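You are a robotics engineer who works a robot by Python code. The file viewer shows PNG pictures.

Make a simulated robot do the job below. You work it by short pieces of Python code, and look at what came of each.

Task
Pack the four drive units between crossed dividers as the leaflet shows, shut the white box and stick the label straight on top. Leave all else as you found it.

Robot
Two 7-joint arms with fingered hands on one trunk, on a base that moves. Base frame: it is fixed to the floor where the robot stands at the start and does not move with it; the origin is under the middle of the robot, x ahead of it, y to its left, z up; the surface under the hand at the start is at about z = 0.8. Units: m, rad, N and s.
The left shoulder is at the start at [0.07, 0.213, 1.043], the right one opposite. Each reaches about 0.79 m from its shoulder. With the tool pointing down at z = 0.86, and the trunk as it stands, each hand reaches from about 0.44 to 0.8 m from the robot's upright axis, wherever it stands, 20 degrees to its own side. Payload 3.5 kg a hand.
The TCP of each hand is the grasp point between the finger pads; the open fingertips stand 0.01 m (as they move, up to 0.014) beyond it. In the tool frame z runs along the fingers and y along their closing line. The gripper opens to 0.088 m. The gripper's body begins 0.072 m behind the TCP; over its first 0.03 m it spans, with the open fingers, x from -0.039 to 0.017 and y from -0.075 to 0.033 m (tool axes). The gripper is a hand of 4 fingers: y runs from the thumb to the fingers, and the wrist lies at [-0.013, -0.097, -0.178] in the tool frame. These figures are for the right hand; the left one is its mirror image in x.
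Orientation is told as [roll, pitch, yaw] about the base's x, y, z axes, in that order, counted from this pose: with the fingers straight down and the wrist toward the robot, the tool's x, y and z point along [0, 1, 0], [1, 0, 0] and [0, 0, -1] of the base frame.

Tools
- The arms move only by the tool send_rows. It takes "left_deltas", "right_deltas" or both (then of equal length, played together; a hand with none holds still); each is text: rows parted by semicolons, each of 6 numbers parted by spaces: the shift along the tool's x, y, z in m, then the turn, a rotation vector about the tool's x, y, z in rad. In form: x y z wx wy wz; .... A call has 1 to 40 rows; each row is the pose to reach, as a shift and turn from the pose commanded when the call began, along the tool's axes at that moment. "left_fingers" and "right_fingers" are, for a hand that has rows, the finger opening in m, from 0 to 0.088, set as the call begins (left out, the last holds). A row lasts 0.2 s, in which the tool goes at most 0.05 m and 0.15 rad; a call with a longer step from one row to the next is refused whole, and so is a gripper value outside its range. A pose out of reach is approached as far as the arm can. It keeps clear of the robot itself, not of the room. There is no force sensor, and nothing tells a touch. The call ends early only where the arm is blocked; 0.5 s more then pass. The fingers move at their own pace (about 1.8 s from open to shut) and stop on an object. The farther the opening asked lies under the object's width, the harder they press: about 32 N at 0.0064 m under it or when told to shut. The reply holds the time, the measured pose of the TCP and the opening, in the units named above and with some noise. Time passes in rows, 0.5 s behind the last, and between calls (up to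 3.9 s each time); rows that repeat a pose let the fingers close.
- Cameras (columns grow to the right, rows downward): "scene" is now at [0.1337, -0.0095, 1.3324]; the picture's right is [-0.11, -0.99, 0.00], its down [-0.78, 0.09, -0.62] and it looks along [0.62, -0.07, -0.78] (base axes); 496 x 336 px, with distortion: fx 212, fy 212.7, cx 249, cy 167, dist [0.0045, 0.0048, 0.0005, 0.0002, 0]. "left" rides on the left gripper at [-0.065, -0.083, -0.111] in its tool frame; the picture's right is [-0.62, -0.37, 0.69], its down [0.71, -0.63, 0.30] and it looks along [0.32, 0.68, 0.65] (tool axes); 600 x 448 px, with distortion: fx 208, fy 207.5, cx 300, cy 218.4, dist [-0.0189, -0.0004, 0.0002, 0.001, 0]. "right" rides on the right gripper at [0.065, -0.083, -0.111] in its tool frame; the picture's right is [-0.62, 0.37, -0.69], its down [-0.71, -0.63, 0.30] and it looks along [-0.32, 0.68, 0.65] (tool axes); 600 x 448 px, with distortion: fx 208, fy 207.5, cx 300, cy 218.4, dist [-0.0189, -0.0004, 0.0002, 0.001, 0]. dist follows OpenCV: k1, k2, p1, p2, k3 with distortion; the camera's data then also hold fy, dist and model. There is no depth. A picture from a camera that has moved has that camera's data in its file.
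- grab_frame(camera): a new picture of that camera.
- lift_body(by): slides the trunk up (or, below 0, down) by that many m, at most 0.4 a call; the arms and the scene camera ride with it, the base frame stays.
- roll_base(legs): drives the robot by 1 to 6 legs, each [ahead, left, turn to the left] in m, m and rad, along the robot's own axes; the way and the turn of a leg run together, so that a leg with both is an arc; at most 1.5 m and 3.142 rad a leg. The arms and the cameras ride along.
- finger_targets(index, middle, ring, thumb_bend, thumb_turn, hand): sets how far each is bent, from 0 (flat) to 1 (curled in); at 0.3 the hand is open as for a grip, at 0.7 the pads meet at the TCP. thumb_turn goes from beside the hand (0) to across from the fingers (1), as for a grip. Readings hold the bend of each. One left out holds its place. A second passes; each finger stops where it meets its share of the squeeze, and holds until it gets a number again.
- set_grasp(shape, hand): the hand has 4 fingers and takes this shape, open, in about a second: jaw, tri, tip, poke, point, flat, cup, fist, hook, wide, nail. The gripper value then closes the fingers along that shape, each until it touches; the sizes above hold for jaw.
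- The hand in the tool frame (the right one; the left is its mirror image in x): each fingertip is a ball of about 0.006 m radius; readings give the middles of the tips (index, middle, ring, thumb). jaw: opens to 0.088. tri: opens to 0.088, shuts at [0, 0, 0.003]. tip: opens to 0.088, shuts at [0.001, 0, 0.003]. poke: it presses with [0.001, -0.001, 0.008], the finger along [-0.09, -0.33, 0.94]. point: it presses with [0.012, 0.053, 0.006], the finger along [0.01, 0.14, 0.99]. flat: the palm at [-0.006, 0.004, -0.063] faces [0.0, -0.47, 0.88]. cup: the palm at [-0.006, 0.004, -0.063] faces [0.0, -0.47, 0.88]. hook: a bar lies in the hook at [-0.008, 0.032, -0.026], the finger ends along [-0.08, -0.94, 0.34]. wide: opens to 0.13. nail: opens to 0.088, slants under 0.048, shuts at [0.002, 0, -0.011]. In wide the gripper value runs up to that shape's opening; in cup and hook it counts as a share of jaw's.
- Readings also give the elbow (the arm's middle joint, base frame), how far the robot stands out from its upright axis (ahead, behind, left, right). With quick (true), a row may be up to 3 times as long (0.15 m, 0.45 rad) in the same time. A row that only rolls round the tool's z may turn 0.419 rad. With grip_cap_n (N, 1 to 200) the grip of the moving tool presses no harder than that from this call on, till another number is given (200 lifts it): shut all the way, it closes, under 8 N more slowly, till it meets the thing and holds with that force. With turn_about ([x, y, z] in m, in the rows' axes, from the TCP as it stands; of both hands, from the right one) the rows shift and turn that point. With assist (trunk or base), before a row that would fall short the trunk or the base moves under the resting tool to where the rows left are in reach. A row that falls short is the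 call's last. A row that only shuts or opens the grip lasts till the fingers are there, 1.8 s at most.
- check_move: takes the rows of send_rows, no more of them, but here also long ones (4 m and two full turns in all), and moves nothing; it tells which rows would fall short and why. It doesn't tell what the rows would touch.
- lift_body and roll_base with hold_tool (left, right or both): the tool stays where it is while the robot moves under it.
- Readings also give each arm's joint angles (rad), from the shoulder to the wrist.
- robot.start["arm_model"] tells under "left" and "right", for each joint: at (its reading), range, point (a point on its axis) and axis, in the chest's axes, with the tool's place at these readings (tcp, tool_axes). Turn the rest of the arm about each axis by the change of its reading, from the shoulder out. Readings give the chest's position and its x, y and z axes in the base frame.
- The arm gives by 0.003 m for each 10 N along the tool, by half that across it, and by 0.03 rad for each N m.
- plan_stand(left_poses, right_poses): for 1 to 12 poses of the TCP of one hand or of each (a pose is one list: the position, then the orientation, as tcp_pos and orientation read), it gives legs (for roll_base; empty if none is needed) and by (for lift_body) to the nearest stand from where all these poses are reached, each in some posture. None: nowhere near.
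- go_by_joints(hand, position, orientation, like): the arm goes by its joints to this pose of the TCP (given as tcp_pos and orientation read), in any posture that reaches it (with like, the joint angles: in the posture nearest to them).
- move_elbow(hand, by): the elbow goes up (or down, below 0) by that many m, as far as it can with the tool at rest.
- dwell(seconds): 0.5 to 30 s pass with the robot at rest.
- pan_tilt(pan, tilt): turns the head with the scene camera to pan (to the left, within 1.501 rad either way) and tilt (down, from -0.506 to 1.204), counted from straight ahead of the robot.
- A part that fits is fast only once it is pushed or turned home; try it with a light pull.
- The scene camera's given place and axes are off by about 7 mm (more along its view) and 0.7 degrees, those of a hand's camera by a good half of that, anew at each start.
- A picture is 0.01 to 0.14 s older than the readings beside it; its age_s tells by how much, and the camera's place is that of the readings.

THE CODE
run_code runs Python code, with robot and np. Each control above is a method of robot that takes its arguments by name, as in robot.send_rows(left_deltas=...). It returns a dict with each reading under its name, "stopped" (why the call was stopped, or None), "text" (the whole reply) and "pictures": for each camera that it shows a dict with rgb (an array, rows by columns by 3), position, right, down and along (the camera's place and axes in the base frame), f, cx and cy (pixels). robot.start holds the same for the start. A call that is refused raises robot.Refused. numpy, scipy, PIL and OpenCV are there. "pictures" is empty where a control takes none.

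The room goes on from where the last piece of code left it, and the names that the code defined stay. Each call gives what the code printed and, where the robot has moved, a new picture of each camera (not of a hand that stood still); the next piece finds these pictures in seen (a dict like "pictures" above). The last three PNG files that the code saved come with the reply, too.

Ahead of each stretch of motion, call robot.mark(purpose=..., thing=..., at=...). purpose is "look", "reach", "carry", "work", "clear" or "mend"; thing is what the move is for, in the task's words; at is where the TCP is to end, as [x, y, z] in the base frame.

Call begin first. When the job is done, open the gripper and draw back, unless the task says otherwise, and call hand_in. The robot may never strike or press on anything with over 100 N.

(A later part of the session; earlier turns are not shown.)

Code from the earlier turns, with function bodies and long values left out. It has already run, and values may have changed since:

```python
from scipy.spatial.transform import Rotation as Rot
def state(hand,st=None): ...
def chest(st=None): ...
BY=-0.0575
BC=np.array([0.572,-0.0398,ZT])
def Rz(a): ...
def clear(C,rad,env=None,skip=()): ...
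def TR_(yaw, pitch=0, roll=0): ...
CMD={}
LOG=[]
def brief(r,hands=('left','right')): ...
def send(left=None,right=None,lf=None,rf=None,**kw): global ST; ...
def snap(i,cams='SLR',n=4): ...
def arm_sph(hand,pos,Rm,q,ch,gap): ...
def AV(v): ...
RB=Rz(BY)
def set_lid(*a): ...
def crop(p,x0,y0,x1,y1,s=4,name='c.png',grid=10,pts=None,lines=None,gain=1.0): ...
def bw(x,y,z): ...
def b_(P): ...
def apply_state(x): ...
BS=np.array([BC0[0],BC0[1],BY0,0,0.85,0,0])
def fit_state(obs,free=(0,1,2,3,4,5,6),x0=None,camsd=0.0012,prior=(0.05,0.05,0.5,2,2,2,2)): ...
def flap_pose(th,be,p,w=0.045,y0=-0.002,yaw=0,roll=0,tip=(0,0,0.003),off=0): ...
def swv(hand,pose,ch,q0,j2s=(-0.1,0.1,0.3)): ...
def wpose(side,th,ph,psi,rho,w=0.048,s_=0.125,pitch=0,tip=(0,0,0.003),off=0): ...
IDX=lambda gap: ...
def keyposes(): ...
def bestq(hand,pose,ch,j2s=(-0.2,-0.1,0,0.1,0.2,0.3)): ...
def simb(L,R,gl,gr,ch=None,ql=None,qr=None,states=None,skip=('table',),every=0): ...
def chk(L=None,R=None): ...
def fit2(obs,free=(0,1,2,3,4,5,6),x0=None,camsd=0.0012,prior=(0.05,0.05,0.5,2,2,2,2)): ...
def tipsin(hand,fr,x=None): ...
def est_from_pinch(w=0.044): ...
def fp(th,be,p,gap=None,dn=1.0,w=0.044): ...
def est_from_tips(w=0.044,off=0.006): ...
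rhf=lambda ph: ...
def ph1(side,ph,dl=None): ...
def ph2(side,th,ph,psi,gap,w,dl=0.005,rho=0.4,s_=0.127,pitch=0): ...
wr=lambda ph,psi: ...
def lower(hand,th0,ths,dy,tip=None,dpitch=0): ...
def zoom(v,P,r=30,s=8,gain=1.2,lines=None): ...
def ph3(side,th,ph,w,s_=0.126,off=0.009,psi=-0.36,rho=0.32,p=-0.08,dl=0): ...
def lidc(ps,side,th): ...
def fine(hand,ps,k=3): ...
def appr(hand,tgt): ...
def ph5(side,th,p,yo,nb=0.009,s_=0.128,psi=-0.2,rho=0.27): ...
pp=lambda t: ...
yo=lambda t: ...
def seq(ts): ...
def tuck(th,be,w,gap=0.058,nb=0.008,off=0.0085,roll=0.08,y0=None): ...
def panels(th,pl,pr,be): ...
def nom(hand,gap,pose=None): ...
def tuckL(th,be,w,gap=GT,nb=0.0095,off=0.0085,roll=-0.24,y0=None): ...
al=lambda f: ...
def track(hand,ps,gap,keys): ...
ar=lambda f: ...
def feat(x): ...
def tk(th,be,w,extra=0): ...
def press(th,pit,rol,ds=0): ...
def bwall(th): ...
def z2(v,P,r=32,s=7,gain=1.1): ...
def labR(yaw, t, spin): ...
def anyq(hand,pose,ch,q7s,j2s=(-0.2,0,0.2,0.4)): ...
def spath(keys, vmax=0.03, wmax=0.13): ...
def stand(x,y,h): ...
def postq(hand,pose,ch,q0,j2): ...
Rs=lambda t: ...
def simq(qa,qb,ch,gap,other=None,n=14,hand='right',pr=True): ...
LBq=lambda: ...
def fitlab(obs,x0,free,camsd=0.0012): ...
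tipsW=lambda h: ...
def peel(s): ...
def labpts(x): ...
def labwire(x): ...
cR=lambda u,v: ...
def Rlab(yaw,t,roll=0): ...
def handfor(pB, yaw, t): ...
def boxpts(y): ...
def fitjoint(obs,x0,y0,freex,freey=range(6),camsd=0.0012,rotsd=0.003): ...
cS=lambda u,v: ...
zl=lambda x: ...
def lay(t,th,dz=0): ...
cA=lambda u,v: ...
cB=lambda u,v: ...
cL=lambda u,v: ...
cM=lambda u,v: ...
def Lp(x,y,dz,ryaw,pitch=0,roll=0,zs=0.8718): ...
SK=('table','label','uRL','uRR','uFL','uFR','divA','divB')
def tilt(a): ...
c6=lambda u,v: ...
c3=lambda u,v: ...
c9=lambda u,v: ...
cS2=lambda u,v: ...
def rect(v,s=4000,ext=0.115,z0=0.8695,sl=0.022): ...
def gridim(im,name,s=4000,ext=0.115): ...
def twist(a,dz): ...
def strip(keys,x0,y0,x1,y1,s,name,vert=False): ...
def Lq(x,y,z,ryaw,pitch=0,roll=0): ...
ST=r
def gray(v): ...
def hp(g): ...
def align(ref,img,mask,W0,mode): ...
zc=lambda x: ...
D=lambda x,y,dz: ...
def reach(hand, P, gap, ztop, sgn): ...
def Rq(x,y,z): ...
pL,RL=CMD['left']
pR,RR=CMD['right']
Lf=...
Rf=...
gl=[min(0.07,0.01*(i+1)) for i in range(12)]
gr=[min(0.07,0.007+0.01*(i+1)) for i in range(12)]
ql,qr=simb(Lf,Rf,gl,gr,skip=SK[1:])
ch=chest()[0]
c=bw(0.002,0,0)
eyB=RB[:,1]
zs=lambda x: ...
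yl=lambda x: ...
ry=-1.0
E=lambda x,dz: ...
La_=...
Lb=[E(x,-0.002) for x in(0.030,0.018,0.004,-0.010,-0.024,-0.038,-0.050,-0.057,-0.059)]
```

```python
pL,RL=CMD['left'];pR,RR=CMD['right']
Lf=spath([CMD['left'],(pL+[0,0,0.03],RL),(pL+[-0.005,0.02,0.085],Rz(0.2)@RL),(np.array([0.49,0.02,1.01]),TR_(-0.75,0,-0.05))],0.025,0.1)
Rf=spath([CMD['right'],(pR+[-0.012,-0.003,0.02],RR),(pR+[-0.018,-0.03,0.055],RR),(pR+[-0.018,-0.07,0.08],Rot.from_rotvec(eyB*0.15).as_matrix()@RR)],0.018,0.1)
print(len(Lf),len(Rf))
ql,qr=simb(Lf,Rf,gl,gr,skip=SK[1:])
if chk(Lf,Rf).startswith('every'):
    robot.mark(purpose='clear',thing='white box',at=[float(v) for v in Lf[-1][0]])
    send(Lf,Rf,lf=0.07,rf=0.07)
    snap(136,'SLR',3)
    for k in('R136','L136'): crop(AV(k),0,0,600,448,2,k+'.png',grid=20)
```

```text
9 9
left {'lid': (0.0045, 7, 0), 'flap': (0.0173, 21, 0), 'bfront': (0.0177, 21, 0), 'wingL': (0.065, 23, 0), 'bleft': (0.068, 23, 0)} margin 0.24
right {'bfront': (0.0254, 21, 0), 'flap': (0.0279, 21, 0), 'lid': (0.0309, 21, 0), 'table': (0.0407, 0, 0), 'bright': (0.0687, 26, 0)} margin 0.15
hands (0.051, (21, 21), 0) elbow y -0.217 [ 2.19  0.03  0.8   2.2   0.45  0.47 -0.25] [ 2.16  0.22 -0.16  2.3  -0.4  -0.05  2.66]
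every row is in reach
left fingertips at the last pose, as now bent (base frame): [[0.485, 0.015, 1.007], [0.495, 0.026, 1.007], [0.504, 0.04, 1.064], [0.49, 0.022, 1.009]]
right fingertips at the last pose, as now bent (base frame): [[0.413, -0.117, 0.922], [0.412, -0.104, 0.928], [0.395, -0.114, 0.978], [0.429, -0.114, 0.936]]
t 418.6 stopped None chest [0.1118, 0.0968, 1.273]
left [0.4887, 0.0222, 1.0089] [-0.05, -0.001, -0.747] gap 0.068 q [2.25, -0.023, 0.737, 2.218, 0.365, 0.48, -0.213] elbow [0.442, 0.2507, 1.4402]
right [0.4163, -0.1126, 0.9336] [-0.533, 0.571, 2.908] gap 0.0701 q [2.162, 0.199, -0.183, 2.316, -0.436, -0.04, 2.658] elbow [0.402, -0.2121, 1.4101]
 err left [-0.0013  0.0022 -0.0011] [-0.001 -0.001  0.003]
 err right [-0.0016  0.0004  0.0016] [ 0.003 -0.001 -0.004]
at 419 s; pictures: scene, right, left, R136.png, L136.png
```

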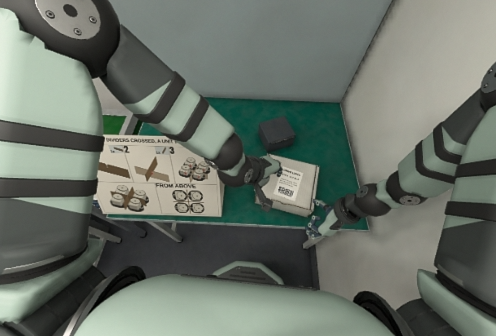

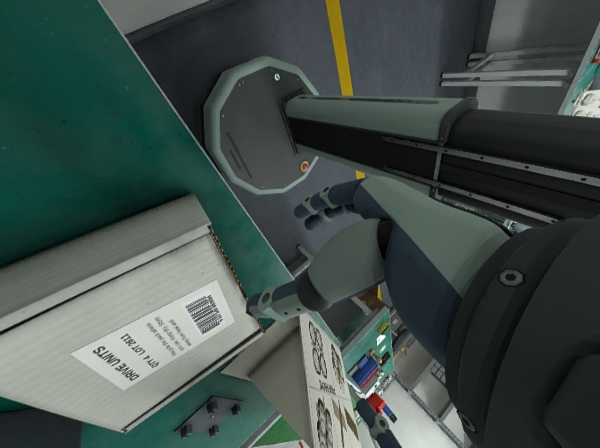

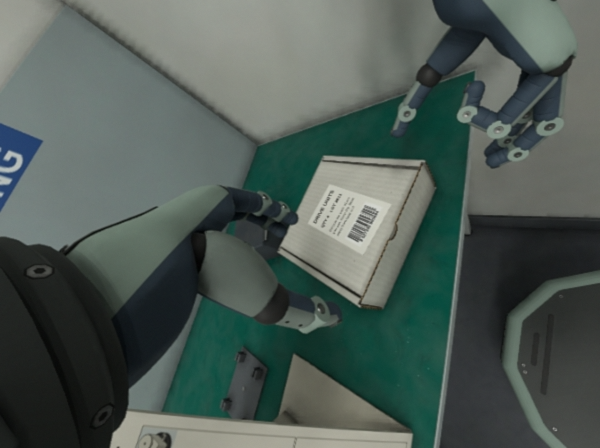

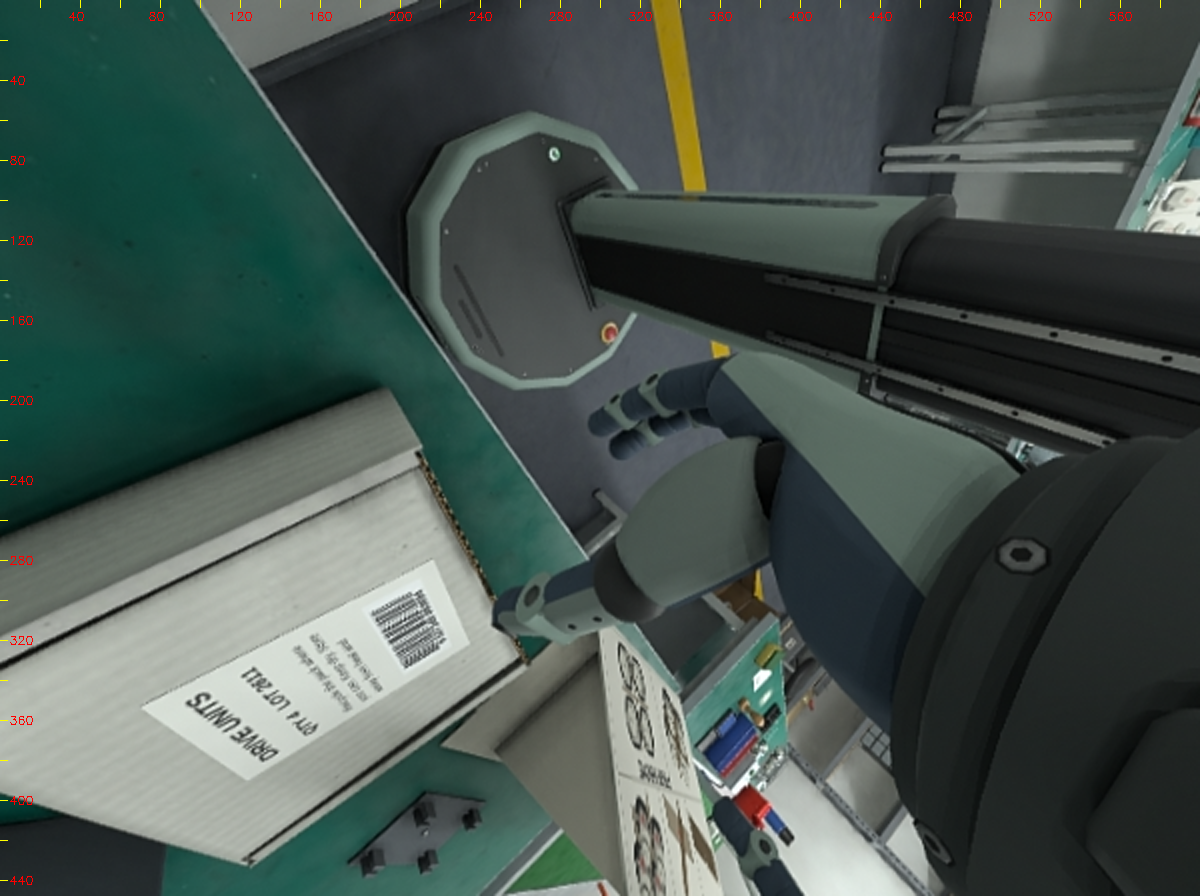

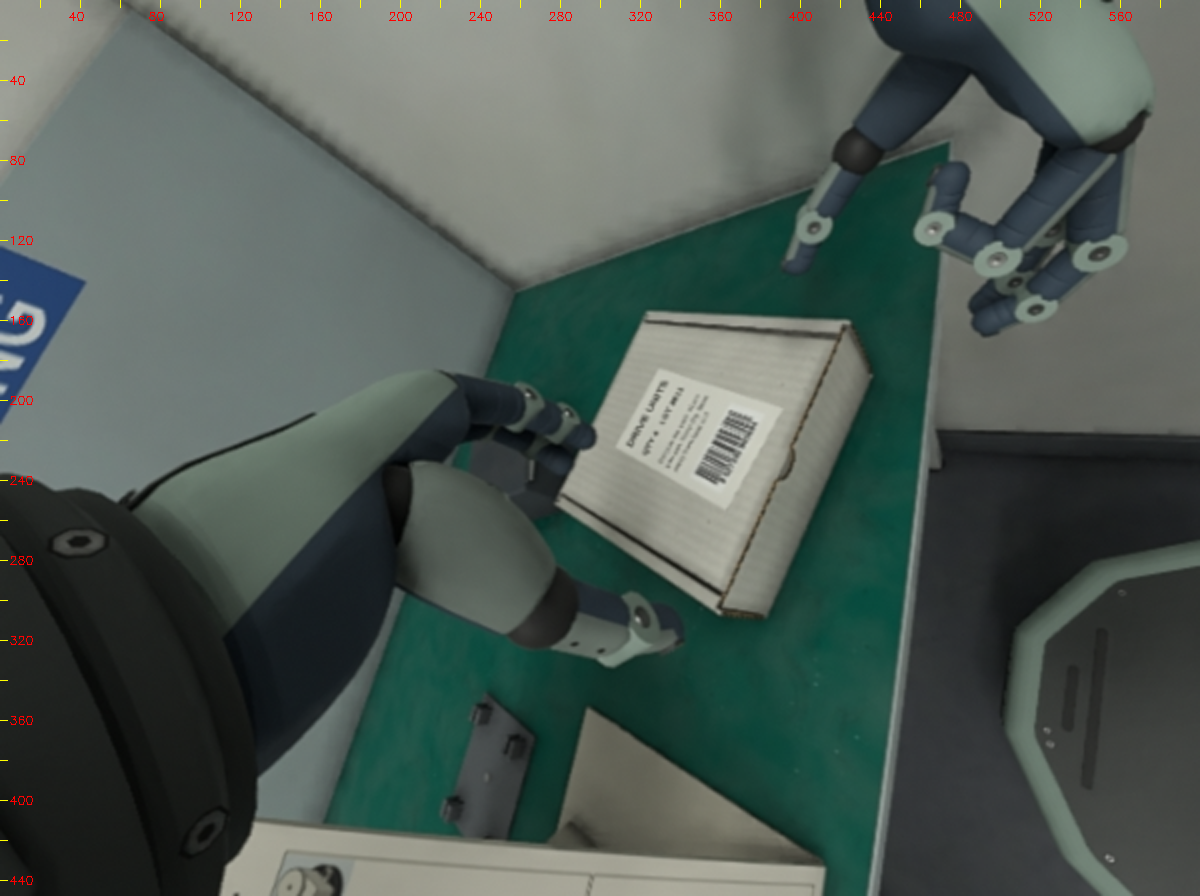

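```python
bk=Rz(-0.106)@[-0.11,0,0]
for h in('left','right'):
    C,rad=arm_sph(h,*state(h),np.array(ST[h+'_joint angles']),chest()[0],0.07);print(h,[clear(C+bk*t,rad) for t in(0,0.5,1)])
robot.mark(purpose='clear',thing='white box',at=[float(v) for v in CMD['left'][0]+bk])
r=robot.roll_base(legs=[[-0.11,0,0]]);ST=r;LOG.append(r);brief(r,['left','right']);print(r['robot x, y, heading'],r['stopped'])
snap(137,'SLR',4)
crop(AV('S137'),60,70,400,230,4,'a.png',grid=0)
gridim(rect('L137',z0=0.8712),'b.png');gridim(rect('R137',z0=0.8712),'c.png')
```

```text
left [{'lid': (0.127, 7), 'bfront': (0.131, 0), 'bleft': (0.133, 7)}, {'bfront': (0.13, 7), 'lid': (0.131, 7), 'flap': (0.133, 7)}, {'bfront': (0.148, 7), 'lid': (0.151, 7), 'flap': (0.152, 7)}]
right [{'bfront': (0.074, 0), 'bright': (0.074, 0), 'lid': (0.077, 21)}, {'bfront': (0.095, 21), 'bright': (0.095, 21), 'lid': (0.098, 21)}, {'wall': (0.106, 58), 'bfront': (0.133, 21), 'bright': (0.133, 21)}]
t 420.4 stopped None chest [0.0018, 0.1075, 1.2742]
left [0.3787, 0.0332, 1.0115] [-0.047, 0.0, -0.748] gap 0.068 q [2.25, -0.023, 0.737, 2.218, 0.365, 0.478, -0.215] elbow [0.3298, 0.2615, 1.438]
right [0.3068, -0.102, 0.9332] [-0.533, 0.573, 2.908] gap 0.0701 q [2.162, 0.197, -0.182, 2.314, -0.436, -0.038, 2.658] elbow [0.2929, -0.2017, 1.411]
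[-0.0009, 0.1092, -0.11] None
at 420 s; pictures: scene, right, left, a.png, b.png, c.png
```

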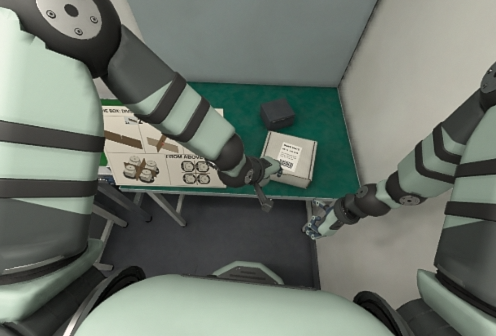

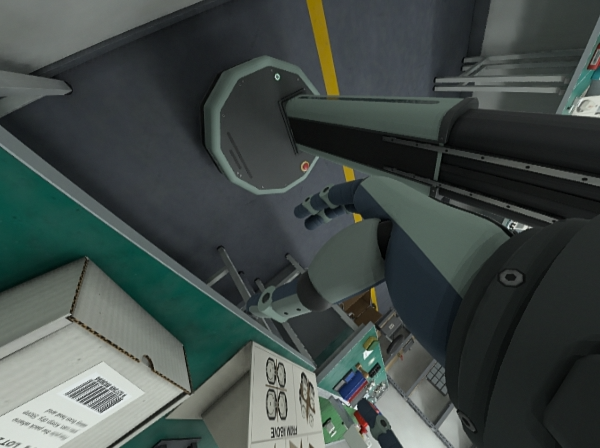

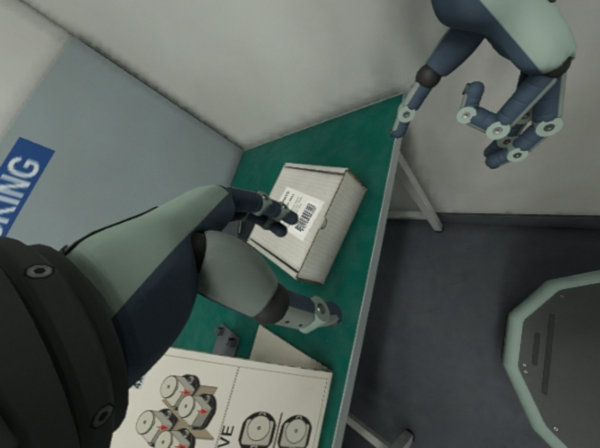

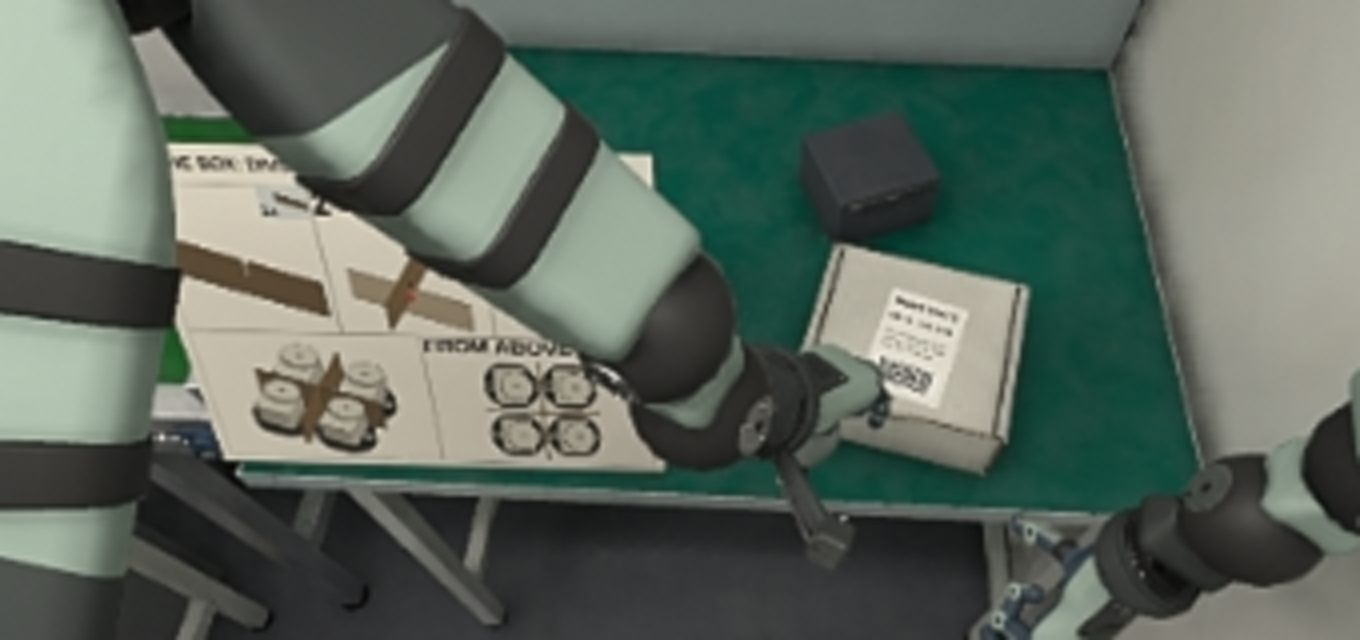

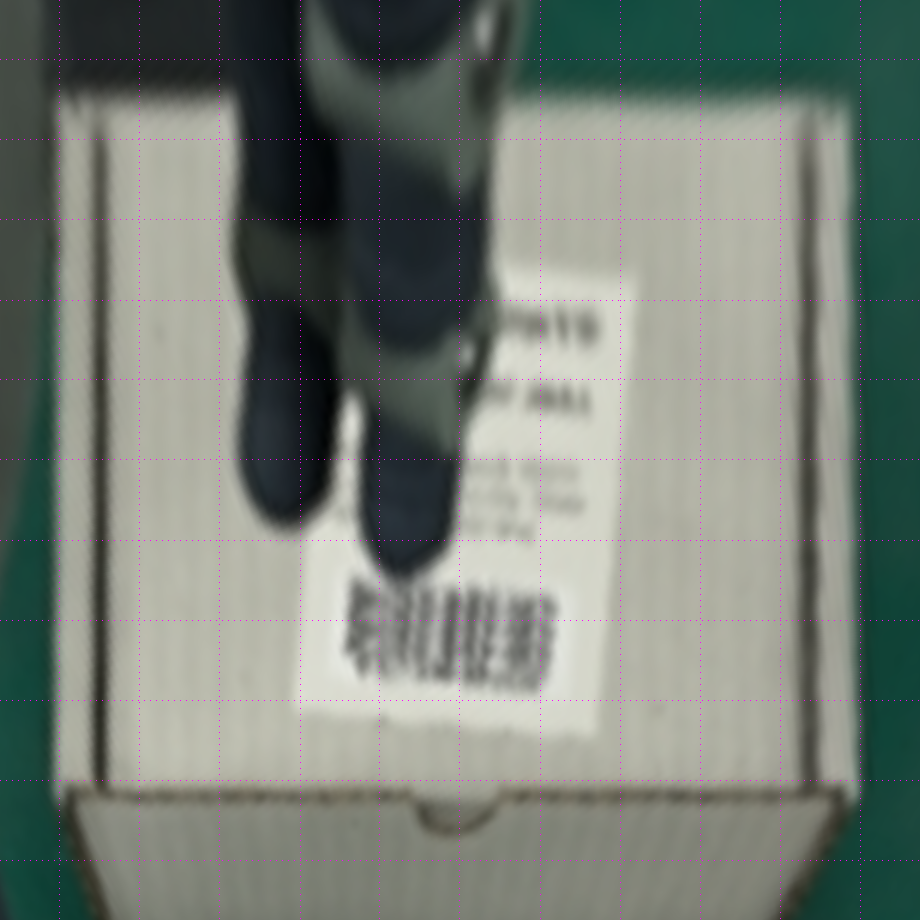

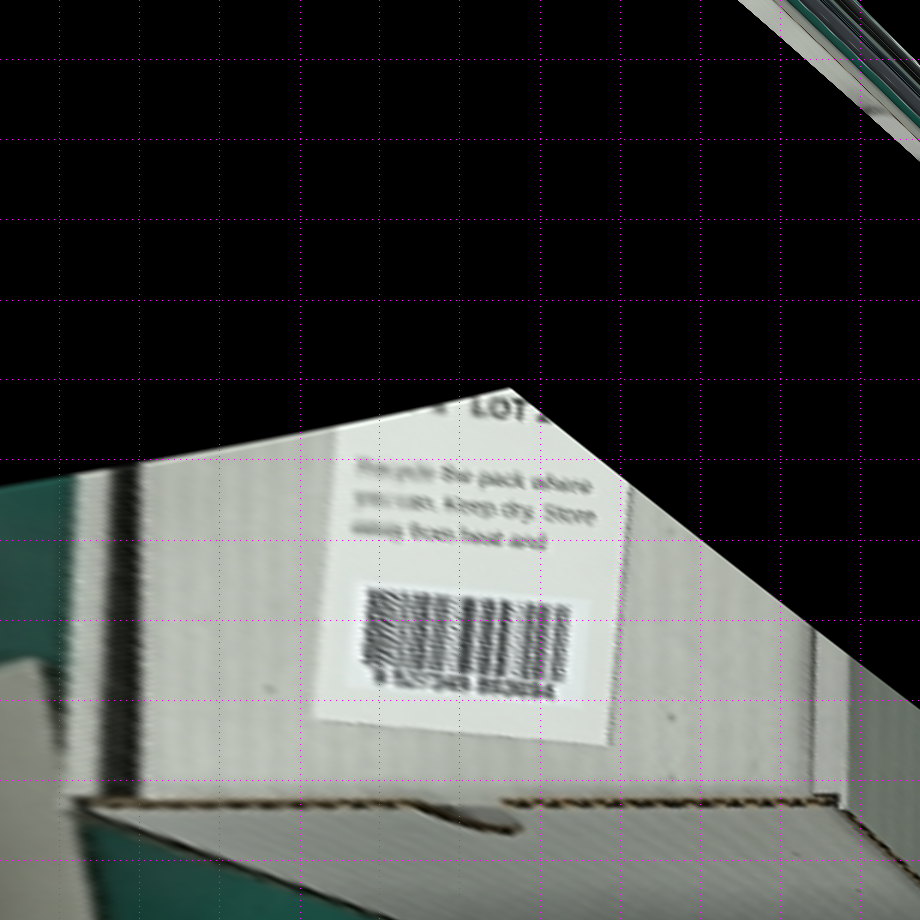

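Request:
hand_in()

```text
Handed in.
```

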